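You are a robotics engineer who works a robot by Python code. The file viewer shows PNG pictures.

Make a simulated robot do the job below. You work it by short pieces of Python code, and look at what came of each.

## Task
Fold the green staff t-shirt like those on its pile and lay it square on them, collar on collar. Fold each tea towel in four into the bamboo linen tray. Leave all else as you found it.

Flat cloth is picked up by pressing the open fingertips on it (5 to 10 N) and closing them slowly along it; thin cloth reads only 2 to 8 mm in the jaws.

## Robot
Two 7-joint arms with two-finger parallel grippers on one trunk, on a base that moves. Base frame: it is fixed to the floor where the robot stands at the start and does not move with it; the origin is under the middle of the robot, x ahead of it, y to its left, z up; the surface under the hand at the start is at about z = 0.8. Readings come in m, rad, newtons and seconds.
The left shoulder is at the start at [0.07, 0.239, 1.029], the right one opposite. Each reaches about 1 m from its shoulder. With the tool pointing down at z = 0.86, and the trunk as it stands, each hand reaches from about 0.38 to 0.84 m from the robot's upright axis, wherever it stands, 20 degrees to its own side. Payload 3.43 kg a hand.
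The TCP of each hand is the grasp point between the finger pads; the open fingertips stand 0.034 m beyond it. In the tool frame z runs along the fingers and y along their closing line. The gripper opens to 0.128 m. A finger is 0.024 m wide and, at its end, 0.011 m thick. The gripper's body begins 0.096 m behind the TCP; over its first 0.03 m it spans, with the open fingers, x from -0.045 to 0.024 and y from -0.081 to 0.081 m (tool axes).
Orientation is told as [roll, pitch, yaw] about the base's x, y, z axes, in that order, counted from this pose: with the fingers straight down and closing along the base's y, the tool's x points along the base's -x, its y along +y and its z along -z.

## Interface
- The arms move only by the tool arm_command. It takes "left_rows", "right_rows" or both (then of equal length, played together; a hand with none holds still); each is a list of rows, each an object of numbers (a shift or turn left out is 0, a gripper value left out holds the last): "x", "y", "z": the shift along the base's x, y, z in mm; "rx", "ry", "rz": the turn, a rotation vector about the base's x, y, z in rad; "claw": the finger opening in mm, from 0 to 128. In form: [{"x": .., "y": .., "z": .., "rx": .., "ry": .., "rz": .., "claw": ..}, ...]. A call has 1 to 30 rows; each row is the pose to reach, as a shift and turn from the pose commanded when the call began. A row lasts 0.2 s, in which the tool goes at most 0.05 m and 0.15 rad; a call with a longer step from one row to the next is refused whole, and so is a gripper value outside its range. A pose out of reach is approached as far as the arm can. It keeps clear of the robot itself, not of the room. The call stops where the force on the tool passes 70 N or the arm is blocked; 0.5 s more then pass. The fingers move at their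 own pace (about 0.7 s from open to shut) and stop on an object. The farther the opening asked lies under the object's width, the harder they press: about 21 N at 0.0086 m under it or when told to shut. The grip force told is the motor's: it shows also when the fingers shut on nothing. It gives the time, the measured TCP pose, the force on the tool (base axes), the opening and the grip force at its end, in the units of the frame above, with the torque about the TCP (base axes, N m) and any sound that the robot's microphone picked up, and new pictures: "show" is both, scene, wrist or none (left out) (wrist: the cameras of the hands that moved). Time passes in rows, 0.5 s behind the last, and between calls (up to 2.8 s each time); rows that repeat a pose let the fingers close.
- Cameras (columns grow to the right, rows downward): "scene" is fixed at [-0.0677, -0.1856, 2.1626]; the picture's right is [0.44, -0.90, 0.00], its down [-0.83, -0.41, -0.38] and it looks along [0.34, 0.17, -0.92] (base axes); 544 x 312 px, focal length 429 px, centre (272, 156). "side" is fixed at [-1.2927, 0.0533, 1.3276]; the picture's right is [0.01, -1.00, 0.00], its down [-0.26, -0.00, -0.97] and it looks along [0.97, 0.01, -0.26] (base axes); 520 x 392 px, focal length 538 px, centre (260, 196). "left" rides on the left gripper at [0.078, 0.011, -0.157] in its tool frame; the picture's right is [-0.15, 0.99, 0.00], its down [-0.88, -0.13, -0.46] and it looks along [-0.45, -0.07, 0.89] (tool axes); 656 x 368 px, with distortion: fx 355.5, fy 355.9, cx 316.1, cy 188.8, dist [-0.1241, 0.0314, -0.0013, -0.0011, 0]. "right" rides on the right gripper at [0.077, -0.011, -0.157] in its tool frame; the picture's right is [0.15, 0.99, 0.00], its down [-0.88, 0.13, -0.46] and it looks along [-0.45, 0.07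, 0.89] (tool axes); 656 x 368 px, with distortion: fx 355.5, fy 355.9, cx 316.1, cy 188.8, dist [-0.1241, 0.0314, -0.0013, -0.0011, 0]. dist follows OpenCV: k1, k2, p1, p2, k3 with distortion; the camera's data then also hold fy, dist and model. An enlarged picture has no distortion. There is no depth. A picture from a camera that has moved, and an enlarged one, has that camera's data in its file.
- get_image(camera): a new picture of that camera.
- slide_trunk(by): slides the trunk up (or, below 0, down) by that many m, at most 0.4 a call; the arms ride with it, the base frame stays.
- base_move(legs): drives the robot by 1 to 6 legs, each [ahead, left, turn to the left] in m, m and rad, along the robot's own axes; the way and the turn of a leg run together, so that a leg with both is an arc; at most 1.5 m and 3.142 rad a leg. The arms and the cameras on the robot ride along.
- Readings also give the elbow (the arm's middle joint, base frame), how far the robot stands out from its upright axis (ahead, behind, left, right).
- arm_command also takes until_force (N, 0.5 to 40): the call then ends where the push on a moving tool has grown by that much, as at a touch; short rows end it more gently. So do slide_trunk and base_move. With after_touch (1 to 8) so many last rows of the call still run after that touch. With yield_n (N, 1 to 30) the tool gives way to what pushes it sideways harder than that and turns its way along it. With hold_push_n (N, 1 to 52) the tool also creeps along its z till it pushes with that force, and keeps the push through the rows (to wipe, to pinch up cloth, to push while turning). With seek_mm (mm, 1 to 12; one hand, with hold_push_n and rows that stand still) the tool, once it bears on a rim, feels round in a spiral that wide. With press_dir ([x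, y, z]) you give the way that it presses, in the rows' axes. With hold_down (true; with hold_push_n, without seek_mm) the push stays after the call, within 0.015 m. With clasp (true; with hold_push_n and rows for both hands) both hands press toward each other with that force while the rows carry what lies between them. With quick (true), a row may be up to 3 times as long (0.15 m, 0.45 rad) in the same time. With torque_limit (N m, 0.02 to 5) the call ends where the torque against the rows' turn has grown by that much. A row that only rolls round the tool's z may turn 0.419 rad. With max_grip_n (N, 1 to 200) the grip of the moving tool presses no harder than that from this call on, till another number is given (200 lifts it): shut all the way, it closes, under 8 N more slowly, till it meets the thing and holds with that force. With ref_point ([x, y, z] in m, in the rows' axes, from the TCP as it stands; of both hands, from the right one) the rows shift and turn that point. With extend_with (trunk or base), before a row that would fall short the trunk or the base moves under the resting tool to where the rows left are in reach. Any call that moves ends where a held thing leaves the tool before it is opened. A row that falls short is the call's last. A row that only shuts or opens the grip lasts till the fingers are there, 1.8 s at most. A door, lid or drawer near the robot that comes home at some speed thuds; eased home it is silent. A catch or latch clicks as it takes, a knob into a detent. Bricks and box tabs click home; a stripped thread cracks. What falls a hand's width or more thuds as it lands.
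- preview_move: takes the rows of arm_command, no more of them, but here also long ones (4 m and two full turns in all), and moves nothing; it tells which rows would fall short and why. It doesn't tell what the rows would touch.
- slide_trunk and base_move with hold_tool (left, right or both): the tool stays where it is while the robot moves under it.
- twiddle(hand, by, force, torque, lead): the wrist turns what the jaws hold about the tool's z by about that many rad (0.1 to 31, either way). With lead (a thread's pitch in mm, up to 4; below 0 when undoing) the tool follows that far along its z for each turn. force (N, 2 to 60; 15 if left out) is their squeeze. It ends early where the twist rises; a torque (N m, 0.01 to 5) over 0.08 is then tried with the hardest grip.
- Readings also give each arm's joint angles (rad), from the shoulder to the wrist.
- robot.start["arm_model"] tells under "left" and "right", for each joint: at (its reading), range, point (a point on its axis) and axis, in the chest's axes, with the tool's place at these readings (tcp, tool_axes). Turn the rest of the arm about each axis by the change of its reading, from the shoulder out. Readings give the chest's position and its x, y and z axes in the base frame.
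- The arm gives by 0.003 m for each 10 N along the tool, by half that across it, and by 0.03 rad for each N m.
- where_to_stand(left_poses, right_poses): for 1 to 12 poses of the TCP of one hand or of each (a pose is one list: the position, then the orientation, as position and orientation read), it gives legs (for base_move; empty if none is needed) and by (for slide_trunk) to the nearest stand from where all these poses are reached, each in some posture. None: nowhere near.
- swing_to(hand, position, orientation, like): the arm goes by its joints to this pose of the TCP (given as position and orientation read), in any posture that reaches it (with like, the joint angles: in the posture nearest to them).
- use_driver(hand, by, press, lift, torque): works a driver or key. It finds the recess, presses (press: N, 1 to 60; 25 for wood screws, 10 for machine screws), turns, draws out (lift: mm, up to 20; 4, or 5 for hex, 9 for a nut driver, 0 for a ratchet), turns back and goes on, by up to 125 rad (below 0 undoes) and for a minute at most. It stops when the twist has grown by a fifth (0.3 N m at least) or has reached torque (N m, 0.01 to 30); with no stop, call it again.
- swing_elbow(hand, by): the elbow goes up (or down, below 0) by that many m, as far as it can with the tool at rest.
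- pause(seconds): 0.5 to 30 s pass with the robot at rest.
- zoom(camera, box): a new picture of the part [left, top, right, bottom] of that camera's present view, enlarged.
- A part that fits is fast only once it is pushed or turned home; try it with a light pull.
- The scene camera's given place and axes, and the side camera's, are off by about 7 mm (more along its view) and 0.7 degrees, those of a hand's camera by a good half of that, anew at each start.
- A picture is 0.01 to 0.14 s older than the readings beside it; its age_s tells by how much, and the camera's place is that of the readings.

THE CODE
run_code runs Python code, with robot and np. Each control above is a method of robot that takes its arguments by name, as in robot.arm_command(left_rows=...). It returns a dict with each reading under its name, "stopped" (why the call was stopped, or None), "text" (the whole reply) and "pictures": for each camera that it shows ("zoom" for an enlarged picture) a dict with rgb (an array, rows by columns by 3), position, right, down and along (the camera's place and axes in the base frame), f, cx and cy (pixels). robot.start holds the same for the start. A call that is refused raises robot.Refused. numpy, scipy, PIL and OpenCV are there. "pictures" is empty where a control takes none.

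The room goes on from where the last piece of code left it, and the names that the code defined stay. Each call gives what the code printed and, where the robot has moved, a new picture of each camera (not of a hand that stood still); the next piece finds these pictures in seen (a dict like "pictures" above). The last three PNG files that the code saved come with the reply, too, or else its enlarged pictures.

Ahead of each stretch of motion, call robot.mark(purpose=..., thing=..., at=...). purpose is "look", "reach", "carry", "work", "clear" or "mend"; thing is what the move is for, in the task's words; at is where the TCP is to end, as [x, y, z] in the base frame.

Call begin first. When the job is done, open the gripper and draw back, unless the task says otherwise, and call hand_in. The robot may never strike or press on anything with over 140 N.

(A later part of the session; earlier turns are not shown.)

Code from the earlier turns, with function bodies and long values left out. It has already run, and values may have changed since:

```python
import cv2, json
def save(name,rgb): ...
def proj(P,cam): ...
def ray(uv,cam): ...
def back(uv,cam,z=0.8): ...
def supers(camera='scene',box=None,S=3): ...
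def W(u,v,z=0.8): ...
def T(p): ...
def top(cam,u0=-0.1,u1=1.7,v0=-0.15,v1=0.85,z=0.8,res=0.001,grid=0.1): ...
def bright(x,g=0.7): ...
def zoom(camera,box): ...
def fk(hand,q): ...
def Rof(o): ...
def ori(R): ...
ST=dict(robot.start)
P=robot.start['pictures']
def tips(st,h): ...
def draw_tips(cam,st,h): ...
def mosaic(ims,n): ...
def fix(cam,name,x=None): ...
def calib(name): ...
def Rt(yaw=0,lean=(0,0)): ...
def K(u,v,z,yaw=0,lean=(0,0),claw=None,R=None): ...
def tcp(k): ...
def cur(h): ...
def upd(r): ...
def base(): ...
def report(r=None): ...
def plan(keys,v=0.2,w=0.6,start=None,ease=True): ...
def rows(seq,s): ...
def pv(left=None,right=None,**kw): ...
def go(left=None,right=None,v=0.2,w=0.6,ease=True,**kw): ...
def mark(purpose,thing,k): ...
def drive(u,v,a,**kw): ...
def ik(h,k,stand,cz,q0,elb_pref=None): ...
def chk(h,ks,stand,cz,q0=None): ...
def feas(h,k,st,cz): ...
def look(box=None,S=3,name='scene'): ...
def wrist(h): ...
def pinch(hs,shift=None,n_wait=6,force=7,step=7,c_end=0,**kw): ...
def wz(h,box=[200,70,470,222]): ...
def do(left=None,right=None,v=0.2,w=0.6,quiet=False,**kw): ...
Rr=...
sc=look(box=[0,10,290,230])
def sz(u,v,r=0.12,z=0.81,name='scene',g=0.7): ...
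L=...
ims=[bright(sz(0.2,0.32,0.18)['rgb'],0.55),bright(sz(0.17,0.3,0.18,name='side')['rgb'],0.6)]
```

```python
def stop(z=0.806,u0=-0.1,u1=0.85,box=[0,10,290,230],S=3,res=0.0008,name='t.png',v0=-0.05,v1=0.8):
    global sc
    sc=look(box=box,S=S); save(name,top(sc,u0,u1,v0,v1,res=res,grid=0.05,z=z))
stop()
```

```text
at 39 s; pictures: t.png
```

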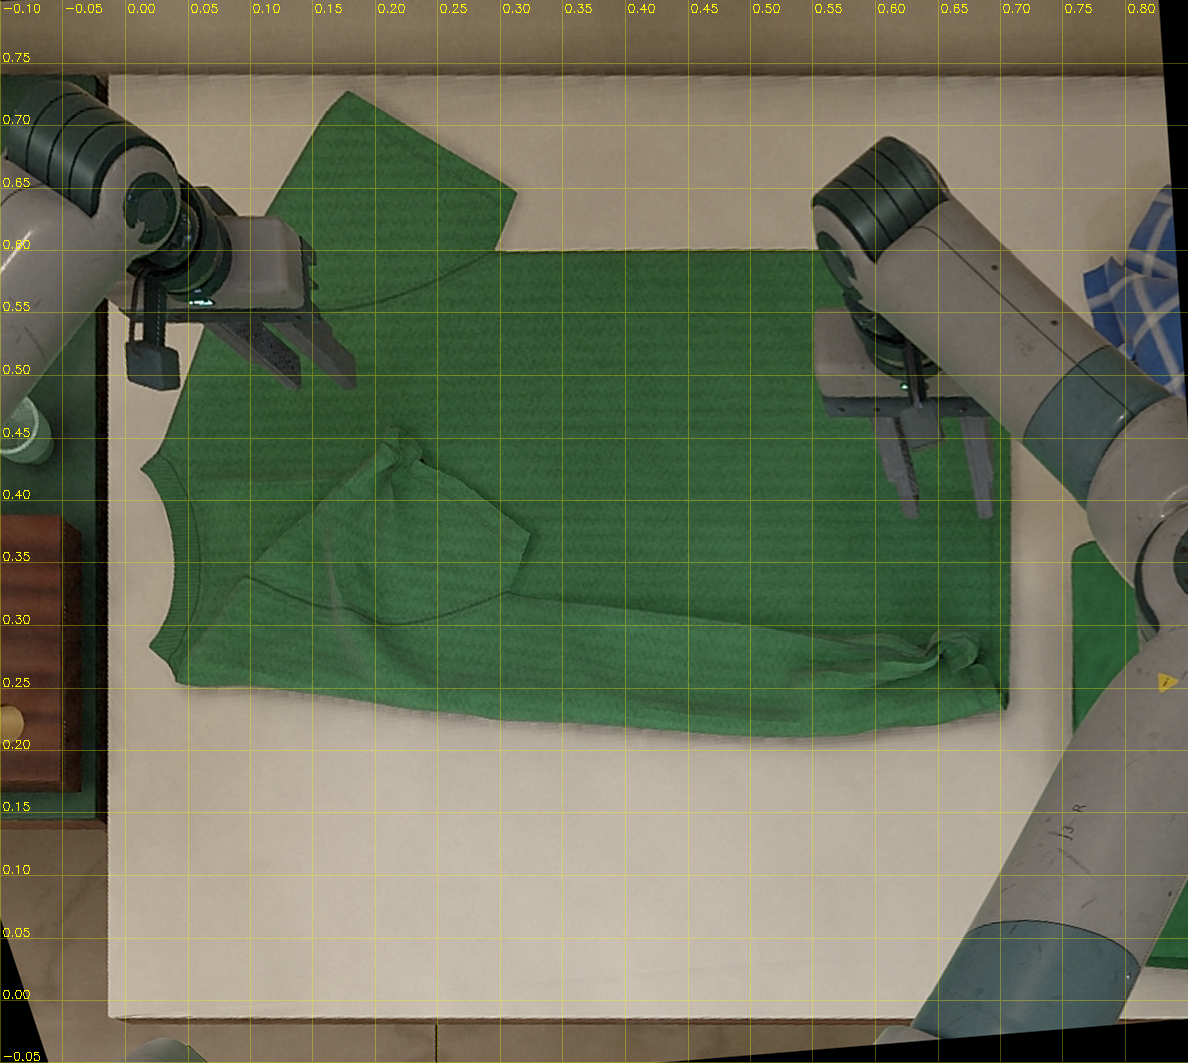

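```python
wl=wrist('left'); print(T(back((265,100),wl,0.814)))
g=K(0.221,0.436,0.806,claw=46)
mark('mend','green staff t-shirt',g)
do([K(0.218,0.44,0.835,claw=46),g,g|{'c':20,'t':0.4},g|{'c':0,'t':0.4},g|{'c':0,'t':0.2},K(0.219,0.42,0.84,claw=0)],None,v=0.12)
ims=[bright(sz(0.2,0.38,0.18)['rgb'],0.55),bright(sz(0.17,0.35,0.18,name='side')['rgb'],0.6)]
save('a.png',cv2.resize(mosaic(ims,2),None,fx=1.4,fy=1.4,interpolation=cv2.INTER_CUBIC))
```

```text
[0.22094139 0.44388417 0.814     ]
11 rows: every row is in reach
  > left joints allow a turn about the tool's z of: [3.491, -2.443]
left tip [0.2193 0.4201 0.8407] zdir [-0. -0. -1.] ydir [-1. -0.  0.] gap 0.0049 grip 21.1 F [-0.2 -0.2 -0.2] elb [0.06 0.12 1.16] q [ 1.27  0.42 -1.42  1.04  1.31 -1.46  0.62]
right tip [0.6705 0.3597 0.8798] zdir [-0.   -0.09 -1.  ] ydir [-1.   -0.01  0.  ] gap 0.0445 grip 0.0 F [0.1 0.3 0.4] elb [0.88 0.11 1.21] q [ 1.39  0.55 -1.6   1.29  1.52 -1.47  0.74]
base [ 0.443 -0.331  0.043] chest z 1.2783 t 43.3
at 43 s; pictures: scene, left, side, a.png
```

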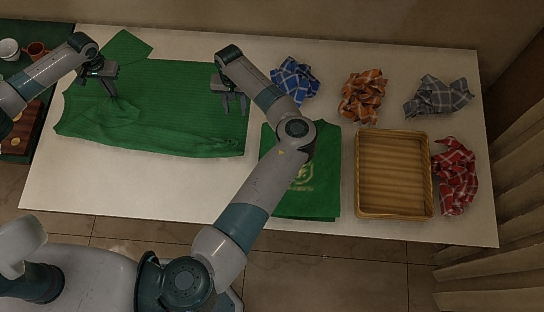

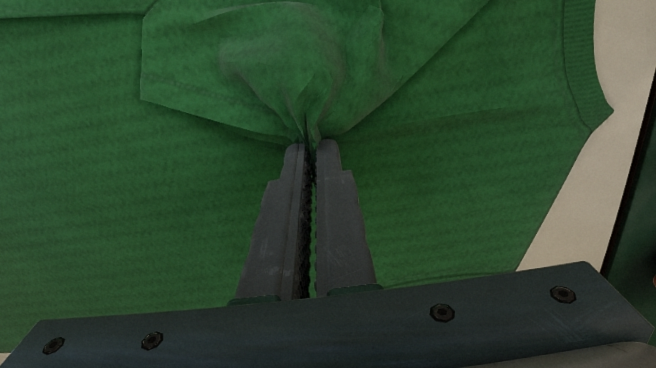

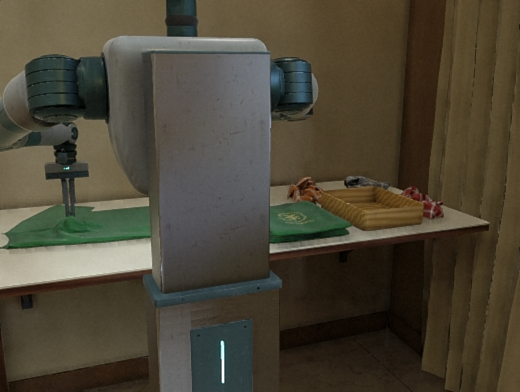

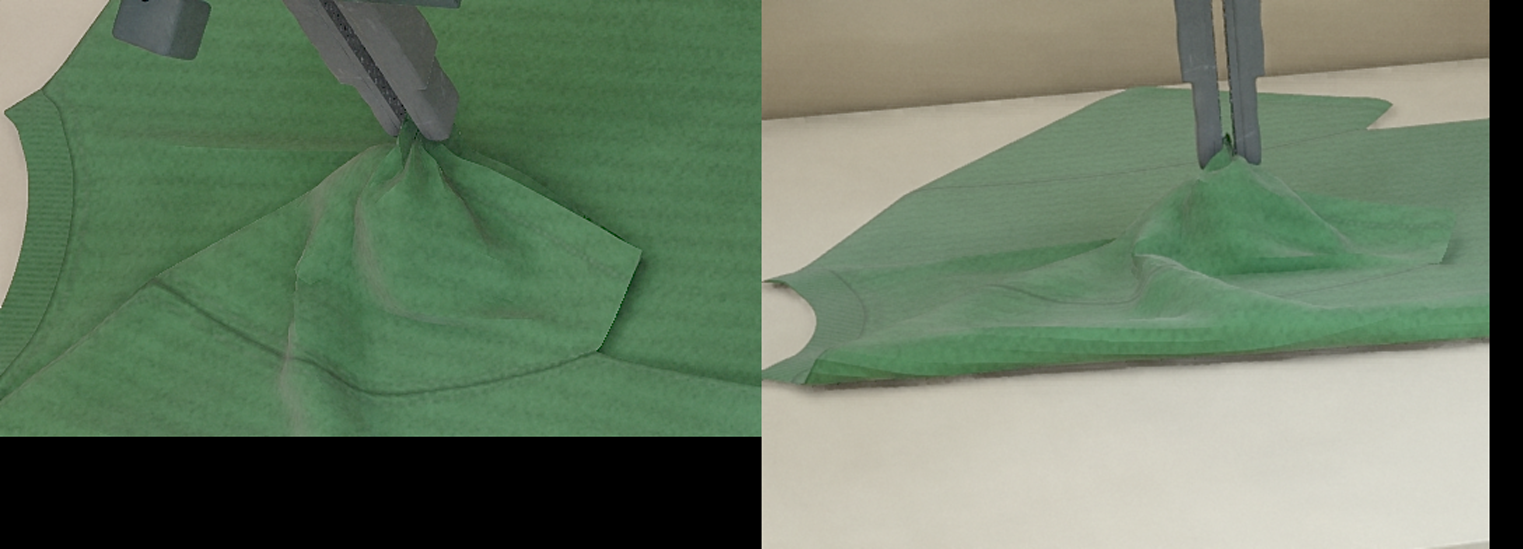

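```python
L=[K(0.21,0.34,0.905),K(0.2,0.22,0.935),K(0.195,0.11,0.915),K(0.195,0.20,0.935),K(0.197,0.29,0.91),K(0.2,0.365,0.855),K(0.2,0.392,0.816,lean=(0,8))]
mark('mend','green staff t-shirt',L[-1])
do(L,None,v=0.18); stop()
```

```text
20 rows: every row is in reach
  > left joints allow a turn about the tool's z of: [3.491, -2.443]
left tip [0.2001 0.3912 0.8159] zdir [ 0.   -0.13 -0.99] ydir [-1.  0. -0.] gap 0.0049 grip 21.3 F [0.  0.1 0.6] elb [0.06 0.12 1.15] q [ 1.24  0.41 -1.42  0.96  1.39 -1.51  0.53]
right tip [0.6704 0.3592 0.8801] zdir [-0.   -0.09 -1.  ] ydir [-1.   -0.01  0.  ] gap 0.0445 grip 0.1 F [ 0.1 -0.4  0.3] elb [0.88 0.11 1.21] q [ 1.39  0.55 -1.6   1.3   1.52 -1.47  0.74]
base [ 0.443 -0.331  0.043] chest z 1.2781 t 47.9
at 48 s; pictures: scene, left, side, t.png
```

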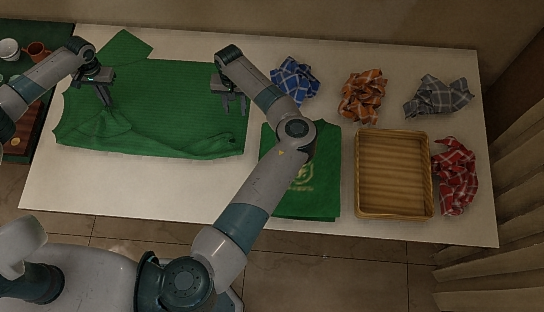

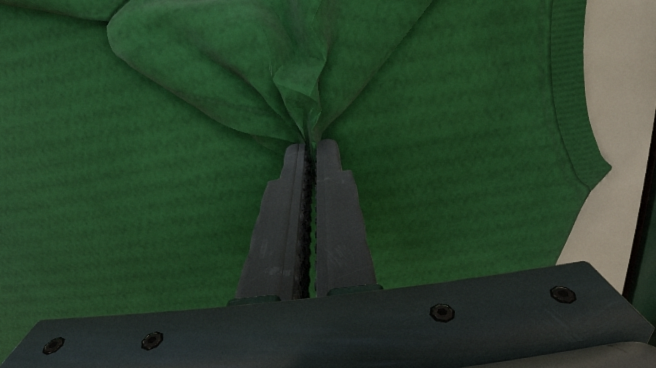

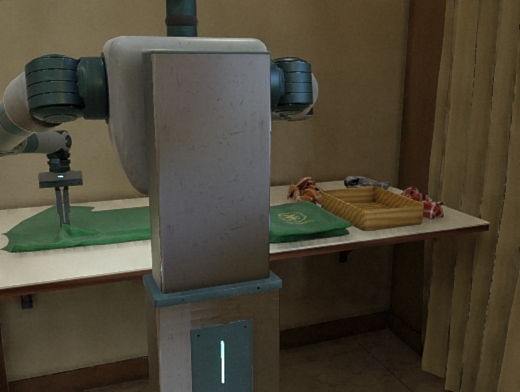

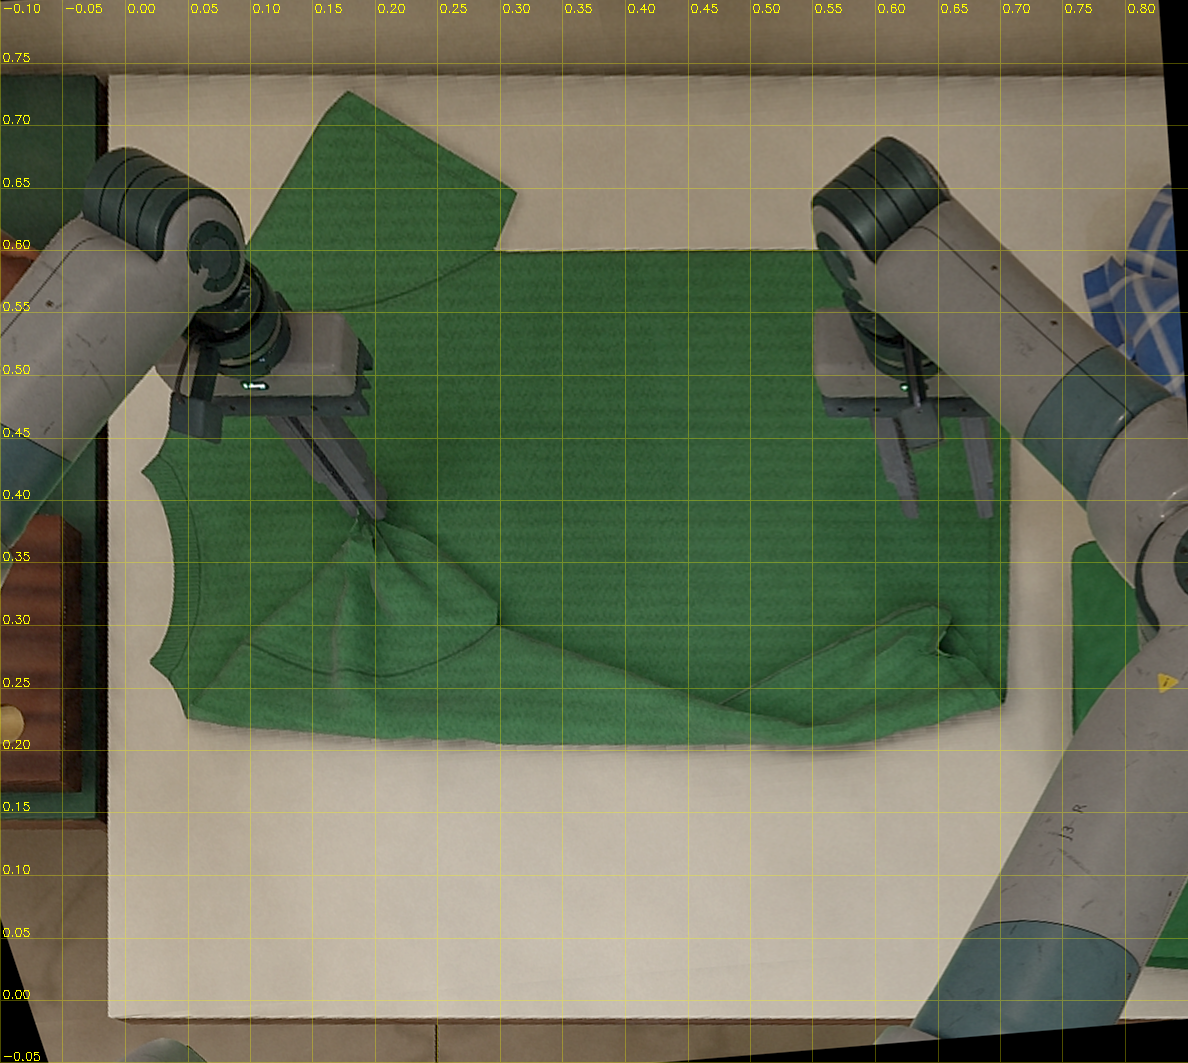

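```python
ims=[bright(sz(0.58,0.27,0.16)['rgb'],0.55),bright(sz(0.65,0.28,0.09)['rgb'],0.55),bright(zoom('right',[250,0,656,228])['rgb'],0.55),bright(sz(0.35,0.25,0.2,name='side')['rgb'],0.6)]
save('a.png',cv2.resize(mosaic(ims,2),None,fx=1.4,fy=1.4,interpolation=cv2.INTER_CUBIC))
```

```text
at 48 s; pictures: a.png
```

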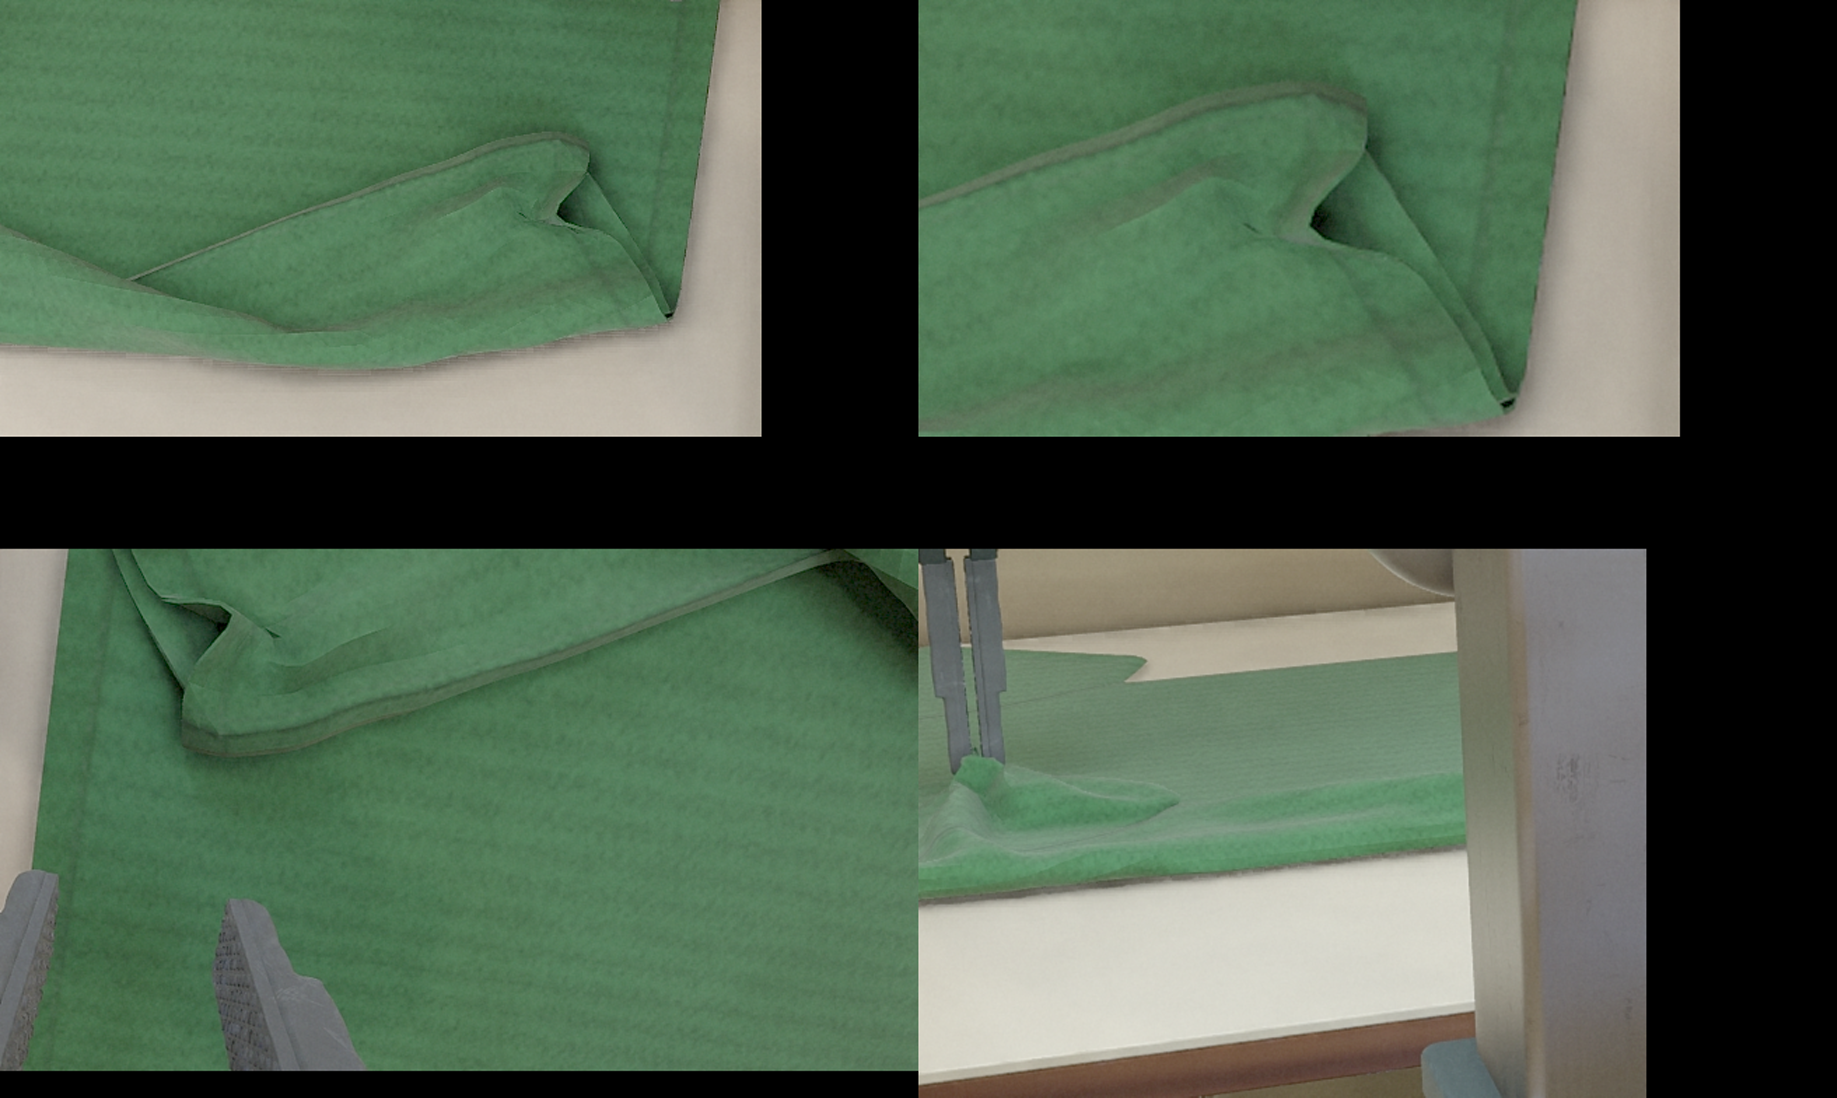

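```python
g=K(0.642,0.298,0.8065,claw=40)
mark('mend','green staff t-shirt',g)
do(None,[K(0.645,0.305,0.84,claw=40),g,g|{'c':18,'t':0.4},g|{'c':0,'t':0.4},g|{'c':0,'t':0.2},K(0.655,0.296,0.835,claw=0)],v=0.12)
assert ST['right_finger_gap']>0.0015
do([K(0.2,0.385,0.84),K(0.2,0.402,0.825),K(0.2,0.404,0.813,lean=(0,8))],[K(0.68,0.295,0.845),K(0.692,0.308,0.828),K(0.69,0.311,0.813)],v=0.08); stop()
```

```text
12 rows: every row is in reach
  > right joints allow a turn about the tool's z of: [2.094, -4.014]
left tip [0.2003 0.3915 0.8158] zdir [ 0.   -0.13 -0.99] ydir [-1.  0. -0.] gap 0.0049 grip 20.6 F [0.2 0.5 0.1] elb [0.06 0.12 1.15] q [ 1.24  0.41 -1.42  0.95  1.39 -1.52  0.52]
right tip [0.6554 0.2957 0.8346] zdir [ 0.  0. -1.] ydir [-1.  0.  0.] gap 0.0037 grip 15.8 F [-0.1 -0.1 -0.2] elb [0.91 0.09 1.19] q [ 1.33  0.66 -1.67  1.63  1.36 -1.34  1.01]
base [ 0.443 -0.331  0.043] chest z 1.2772 t 51.9
6 rows: every row is in reach
  > left joints allow a turn about the tool's z of: [3.316, -2.618]
  > right joints allow a turn about the tool's z of: [2.094, -3.84]
left tip [0.1999 0.4042 0.8132] zdir [-0.   -0.14 -0.99] ydir [-1.  0.  0.] gap 0.0049 grip 21.3 F [0.2 0.1 0.3] elb [0.08 0.13 1.15] q [ 1.24  0.36 -1.41  0.85  1.38 -1.52  0.47]
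right tip [0.6901 0.3118 0.8136] zdir [-0. -0. -1.] ydir [-1. -0.  0.] gap 0.0037 grip 16.0 F [-0.1  0.   0.6] elb [0.92 0.08 1.18] q [ 1.3   0.68 -1.66  1.53  1.36 -1.31  0.89]
base [ 0.443 -0.331  0.043] chest z 1.2772 t 53.9
at 54 s; pictures: scene, right, left, side, t.png
```

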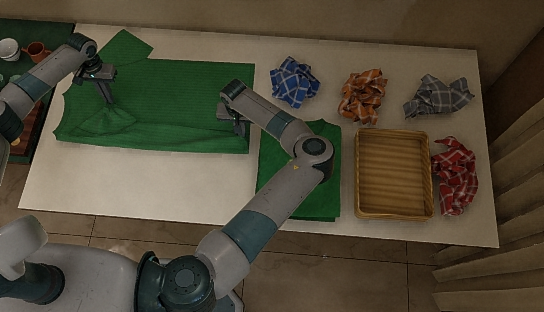

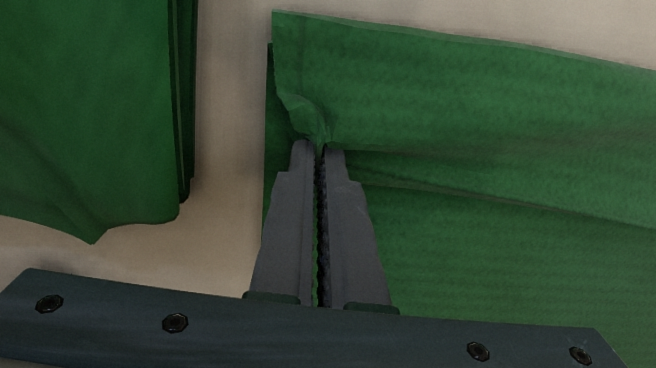

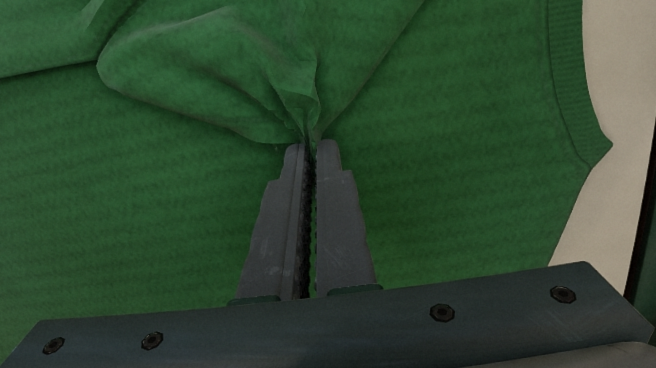

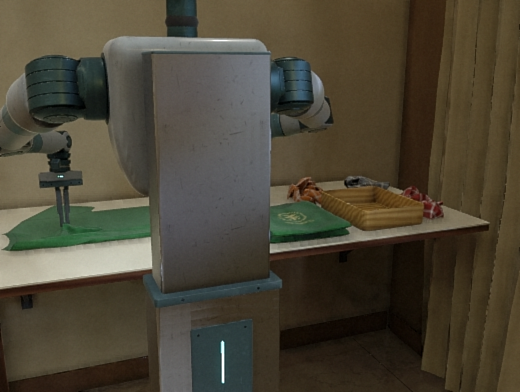

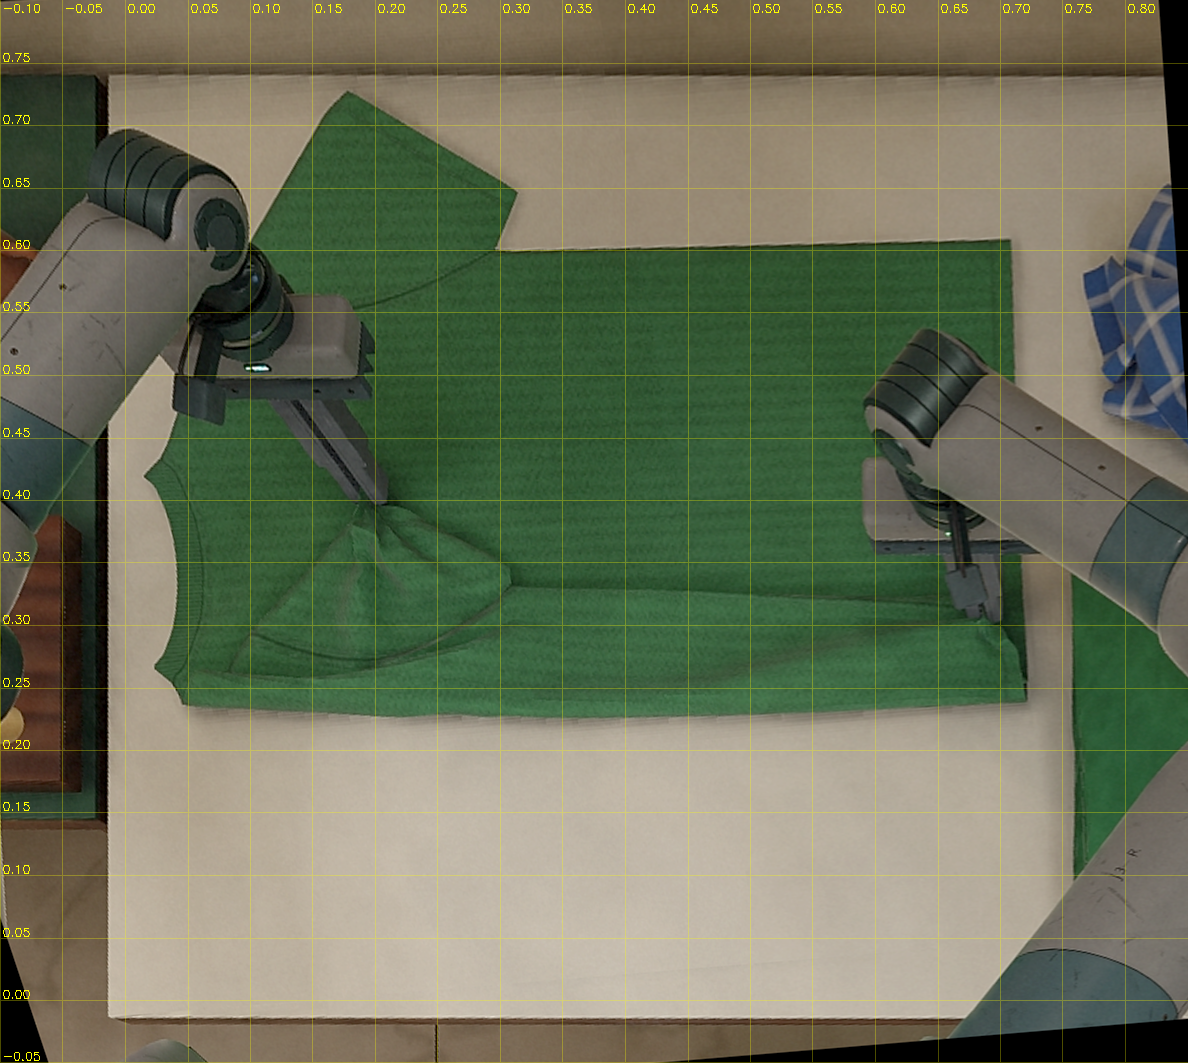

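```python
L=[K(0.2,0.404,0.813,lean=(0,8),claw=30)|{'t':0.4},K(0.2,0.415,0.86,yaw=-10,claw=36),K(0.2,0.453,0.87,yaw=-90,claw=36)]
Rr=[K(0.69,0.311,0.813,claw=28)|{'t':0.4},K(0.69,0.32,0.86,yaw=10,claw=28),K(0.692,0.416,0.87,yaw=90,claw=28)]
mark('clear','green staff t-shirt',L[-1])
do(L,Rr,v=0.15,w=0.7)
mark('reach','green staff t-shirt',K(0.2,0.623,0.87))
r=drive(0.443,-0.161,0); report(r); stop()
save('a.png',mosaic([top(wrist('left'),0.0,0.4,0.45,0.8,res=0.0006,grid=0.05,z=0.803),top(wrist('right'),0.45,0.85,0.4,0.75,res=0.0006,grid=0.05,z=0.803)],2))
```

```text
15 rows: every row is in reach
  > left joints allow a turn about the tool's z of: [1.92, -4.189]
  > right joints allow a turn about the tool's z of: [4.014, -1.92]
left tip [0.1995 0.4534 0.8695] zdir [-0.   -0.01 -1.  ] ydir [-0.  1. -0.] gap 0.0358 grip 0.0 F [-0.4 -0.1 -0.6] elb [0.07 0.14 1.19] q [ 1.34  0.37 -1.46  0.86  1.39 -1.45 -1.09]
right tip [0.6916 0.4156 0.8693] zdir [-0.  0. -1.] ydir [-0. -1. -0.] gap 0.0277 grip 0.1 F [-3.7 -1.5  0.4] elb [0.86 0.12 1.21] q [ 1.41  0.51 -1.65  1.13  1.5  -1.36 -0.94]
base [ 0.443 -0.331  0.043] chest z 1.2781 t 57.3
left tip [0.2001 0.6276 0.8686] zdir [-0.   -0.01 -1.  ] ydir [-0.  1. -0.] gap 0.0358 grip 0.1 F [-0.2  0.4 -0.4] elb [0.08 0.31 1.19] q [ 1.34  0.37 -1.46  0.85  1.39 -1.45 -1.09]
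right tip [0.6916 0.5899 0.8687] zdir [-0.  0. -1.] ydir [-0.01 -1.   -0.  ] gap 0.0277 grip 0.1 F [-3.9 -1.7  0.6] elb [0.86 0.3  1.21] q [ 1.41  0.51 -1.65  1.12  1.5  -1.36 -0.94]
base [ 0.439 -0.161 -0.014] chest z 1.278 t 59.6
at 60 s; pictures: scene, right, left, side, t.png, a.png
```

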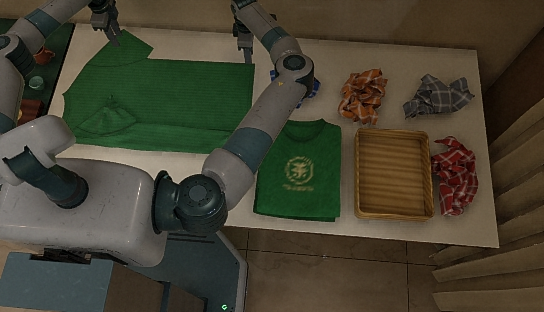

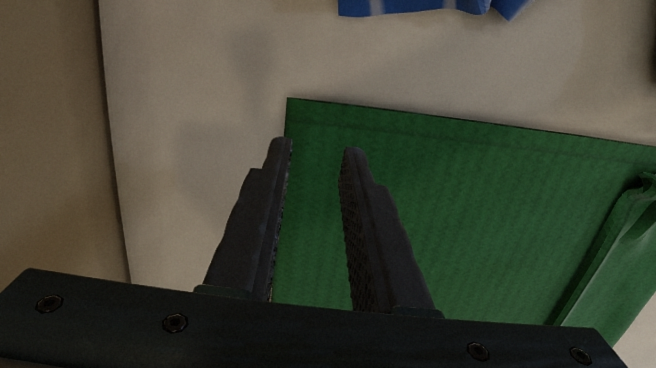

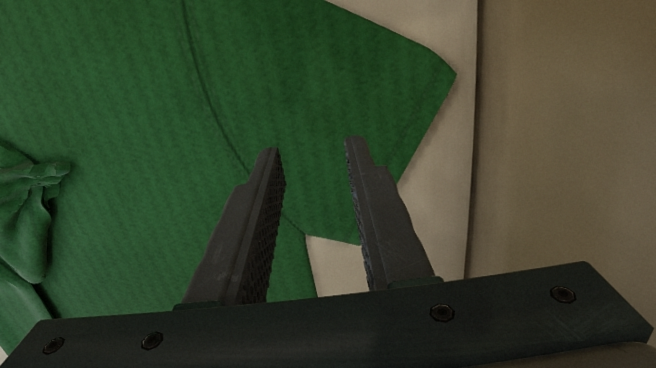

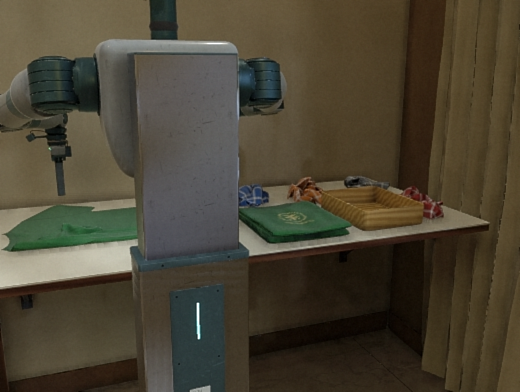

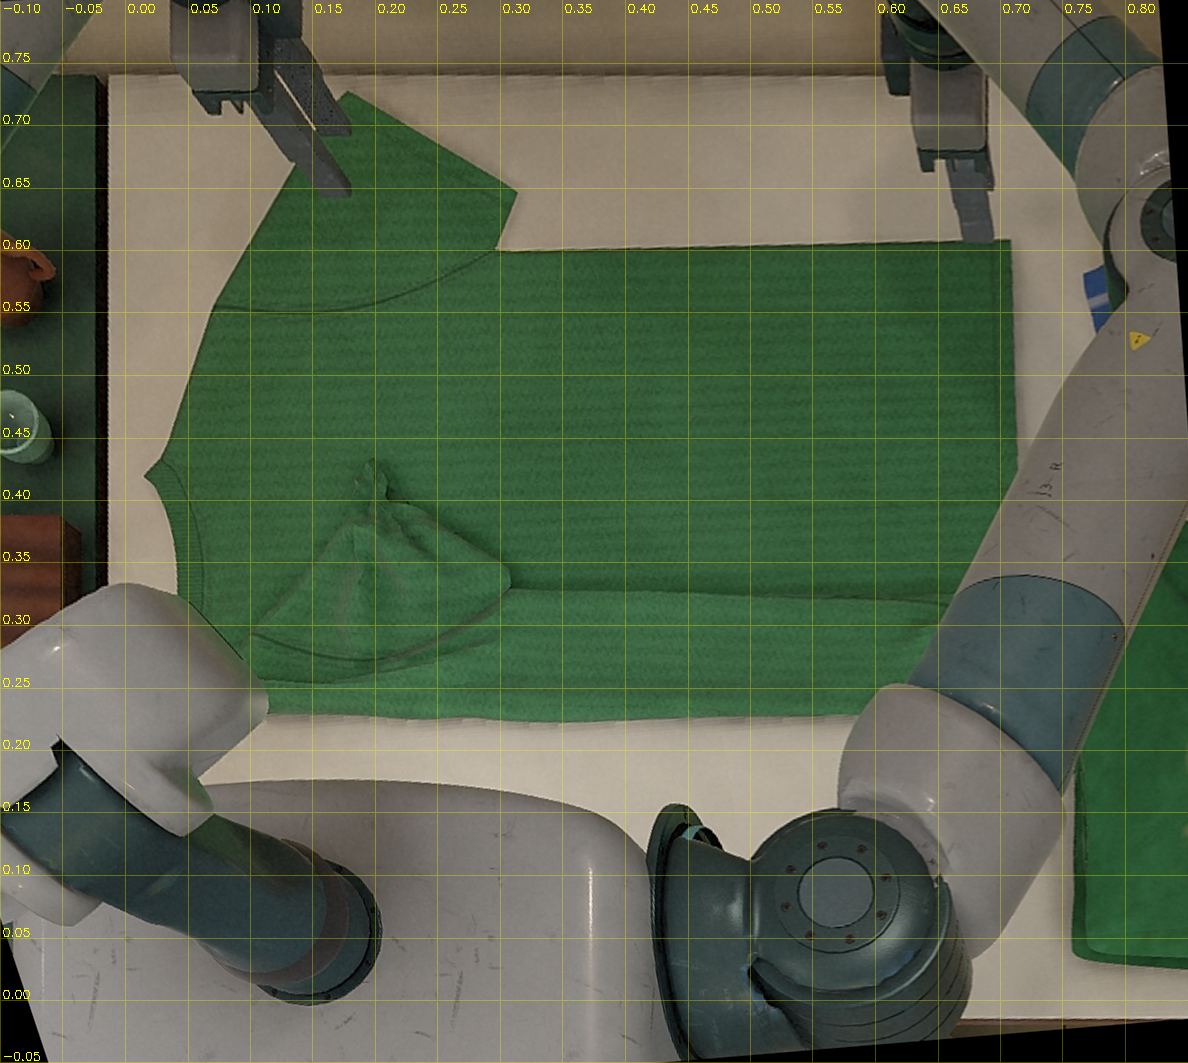

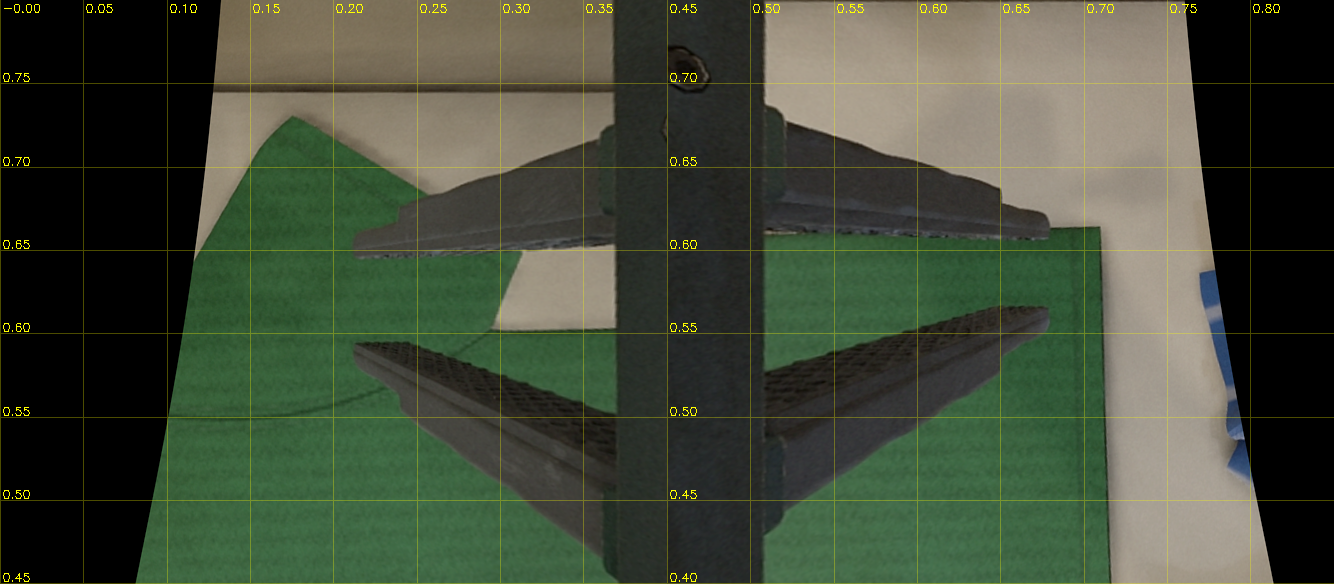

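```python
gL=K(0.19,0.625,0.808,yaw=-90,claw=36); gR=K(0.693,0.590,0.808,yaw=90,claw=28)
mark('reach','green staff t-shirt',gL)
do([gL],[gR],v=0.12,quiet=True)
r=pinch(['left','right'],shift={'left':(0,-1),'right':(0,-1)},n_wait=4); report(r)
save('a.png',mosaic([wz('left'),wz('right')],2))
L=[K(0.19,0.597,0.84,yaw=-90,lean=(0,-5)),K(0.19,0.545,0.885,yaw=-90,lean=(0,-15)),K(0.19,0.486,0.895,yaw=-90,lean=(0,-27)),K(0.19,0.43,0.87,yaw=-90,lean=(0,-38)),K(0.19,0.40,0.84,yaw=-90,lean=(0,-46)),K(0.19,0.392,0.825,yaw=-90,lean=(0,-50))]
Rr=[K(0.693,0.571,0.825,yaw=90,lean=(0,-5)),K(0.693,0.54,0.85,yaw=90,lean=(0,-15)),K(0.693,0.50,0.858,yaw=90,lean=(0,-27)),K(0.693,0.468,0.845,yaw=90,lean=(0,-38)),K(0.693,0.45,0.828,yaw=90,lean=(0,-46)),K(0.693,0.444,0.82,yaw=90,lean=(0,-50))]
pv(L,Rr,v=0.14)
```

```text
4 rows: every row is in reach
  > left joints allow a turn about the tool's z of: [1.745, -4.189]
  > right joints allow a turn about the tool's z of: [4.014, -1.92]
left tip [0.1906 0.6098 0.8024] zdir [ 0.  0. -1.] ydir [0. 1. 0.] gap 0.004 grip 14.2 F [-0.   2.6  5.5] elb [0.07 0.3  1.15] q [ 1.24  0.39 -1.45  0.86  1.34 -1.36 -1.1 ]
right tip [0.6922 0.5792 0.803 ] zdir [-0.    0.01 -1.  ] ydir [ 0.   -1.   -0.01] gap 0.0 grip 6.5 F [-3.8 -1.3  7.1] elb [0.85 0.29 1.17] q [ 1.31  0.49 -1.64  1.08  1.45 -1.28 -0.96]
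base [ 0.439 -0.161 -0.014] chest z 1.2781 t 67.9
13 rows: every row is in reach
at 68 s; pictures: scene, right, left, side, a.png
```

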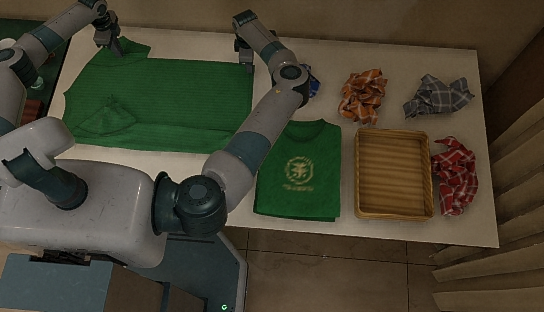

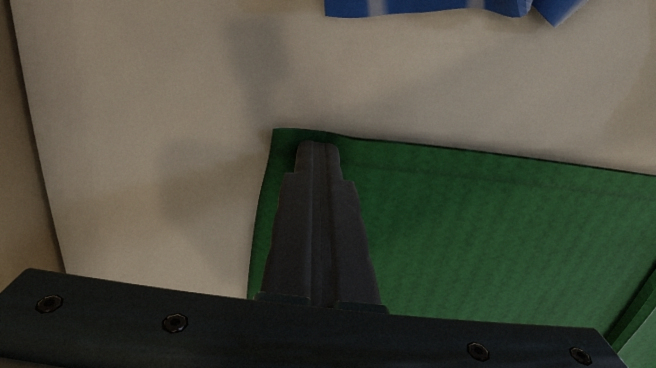

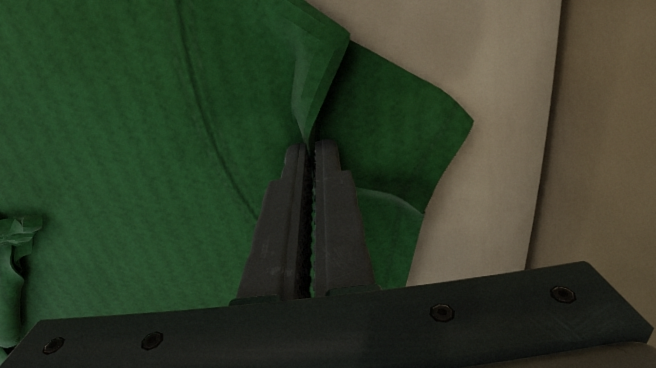

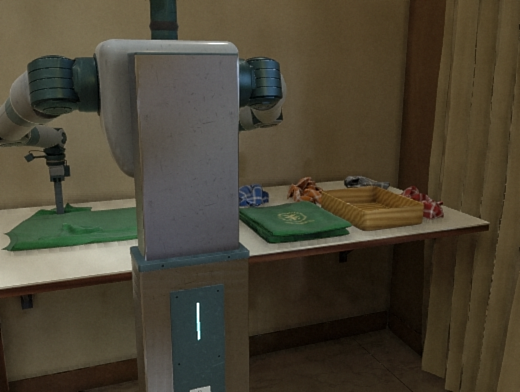

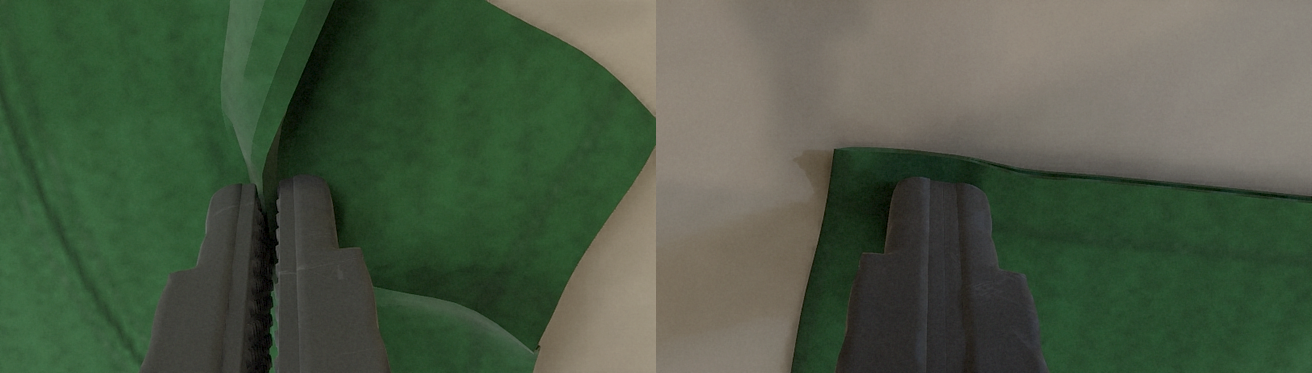

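```python
gR=K(0.692,0.577,0.807,yaw=90,claw=44)
mark('mend','green staff t-shirt',gR)
do(None,[K(0.692,0.578,0.812,yaw=90,claw=0)|{'t':0.2},K(0.692,0.577,0.812,yaw=90,claw=44)|{'t':0.4},gR],v=0.1,quiet=True,ease=False)
r=pinch(['right'],shift={'right':(0,-1)},n_wait=4); report(r)
save('a.png',mosaic([wz('left'),wz('right')],2))
```

```text
5 rows: every row is in reach
  > right joints allow a turn about the tool's z of: [3.84, -2.094]
left tip [0.1905 0.6096 0.8024] zdir [ 0. -0. -1.] ydir [0. 1. 0.] gap 0.004 grip 14.5 F [-0.7  1.6  5.8] elb [0.07 0.3  1.15] q [ 1.24  0.39 -1.45  0.86  1.34 -1.36 -1.1 ]
right tip [0.6925 0.5582 0.803 ] zdir [-0. -0. -1.] ydir [-0.01 -1.    0.  ] gap 0.0047 grip 19.4 F [-4.2  0.7  6.2] elb [0.87 0.28 1.17] q [ 1.3   0.54 -1.64  1.18  1.43 -1.29 -0.89]
base [ 0.439 -0.161 -0.014] chest z 1.2781 t 72.1
at 72 s; pictures: scene, right, side, a.png
```

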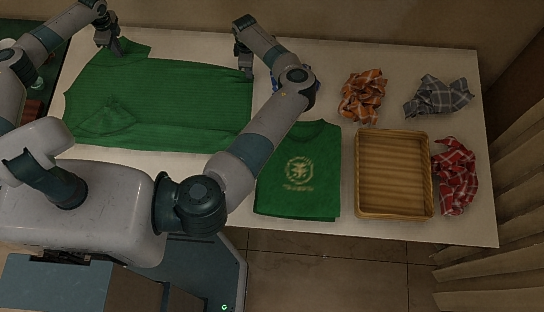

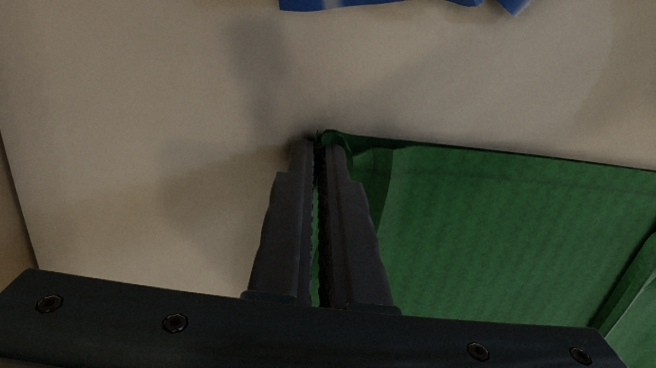

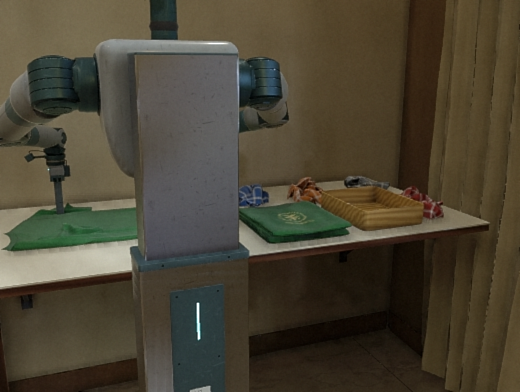

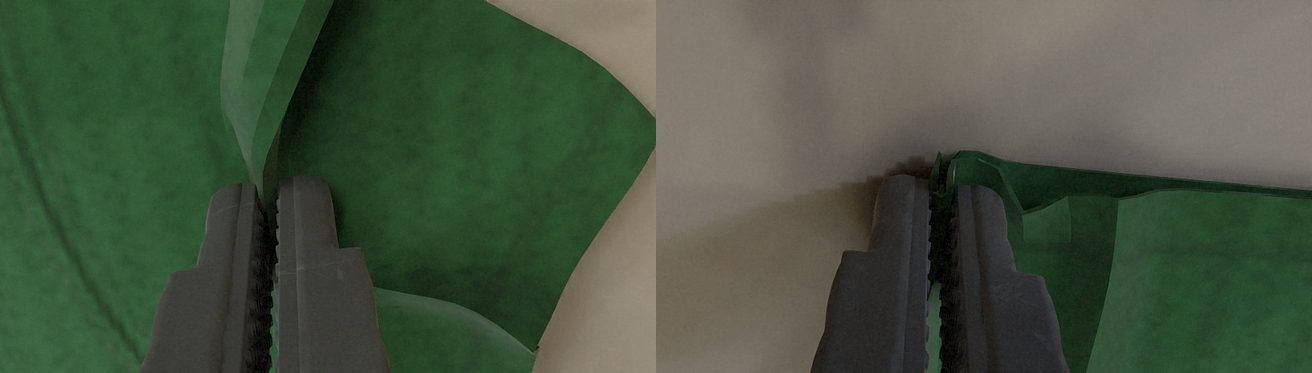

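```python
L=[K(0.19,0.597,0.84,yaw=-90,lean=(0,-5)),K(0.19,0.545,0.885,yaw=-90,lean=(0,-15)),K(0.19,0.486,0.892,yaw=-90,lean=(0,-27)),K(0.19,0.435,0.87,yaw=-90,lean=(0,-38)),K(0.19,0.408,0.843,yaw=-90,lean=(0,-46)),K(0.19,0.40,0.83,yaw=-90,lean=(0,-50))]
Rr=[K(0.693,0.553,0.822,yaw=90,lean=(0,-5)),K(0.693,0.53,0.843,yaw=90,lean=(0,-15)),K(0.693,0.50,0.85,yaw=90,lean=(0,-27)),K(0.693,0.475,0.84,yaw=90,lean=(0,-38)),K(0.693,0.462,0.828,yaw=90,lean=(0,-46)),K(0.693,0.457,0.822,yaw=90,lean=(0,-50))]
mark('work','green staff t-shirt',L[-1])
do(L,Rr,v=0.14); stop()
```

```text
12 rows: every row is in reach
  > left joints allow a turn about the tool's z of: [3.665, -4.712]
  > right joints allow a turn about the tool's z of: [4.712, -3.665]
left tip [0.1895 0.3991 0.8265] zdir [-0.    0.77 -0.64] ydir [-0.    0.64  0.77] gap 0.0037 grip 13.3 F [-2.6  1.1 -0.2] elb [-0.13  0.11  1.08] q [ 0.8   0.94 -1.59  2.26 -0.09 -1.32  0.03]
right tip [0.6933 0.4556 0.8186] zdir [ 0.01  0.76 -0.65] ydir [ 0.   -0.65 -0.76] gap 0.0043 grip 18.1 F [-4.5 -3.4 -0.6] elb [0.99 0.15 1.11] q [ 0.98  0.9  -1.72  2.12 -0.   -1.22  0.09]
base [ 0.439 -0.161 -0.014] chest z 1.2785 t 75.2
at 75 s; pictures: scene, right, left, side, t.png
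```

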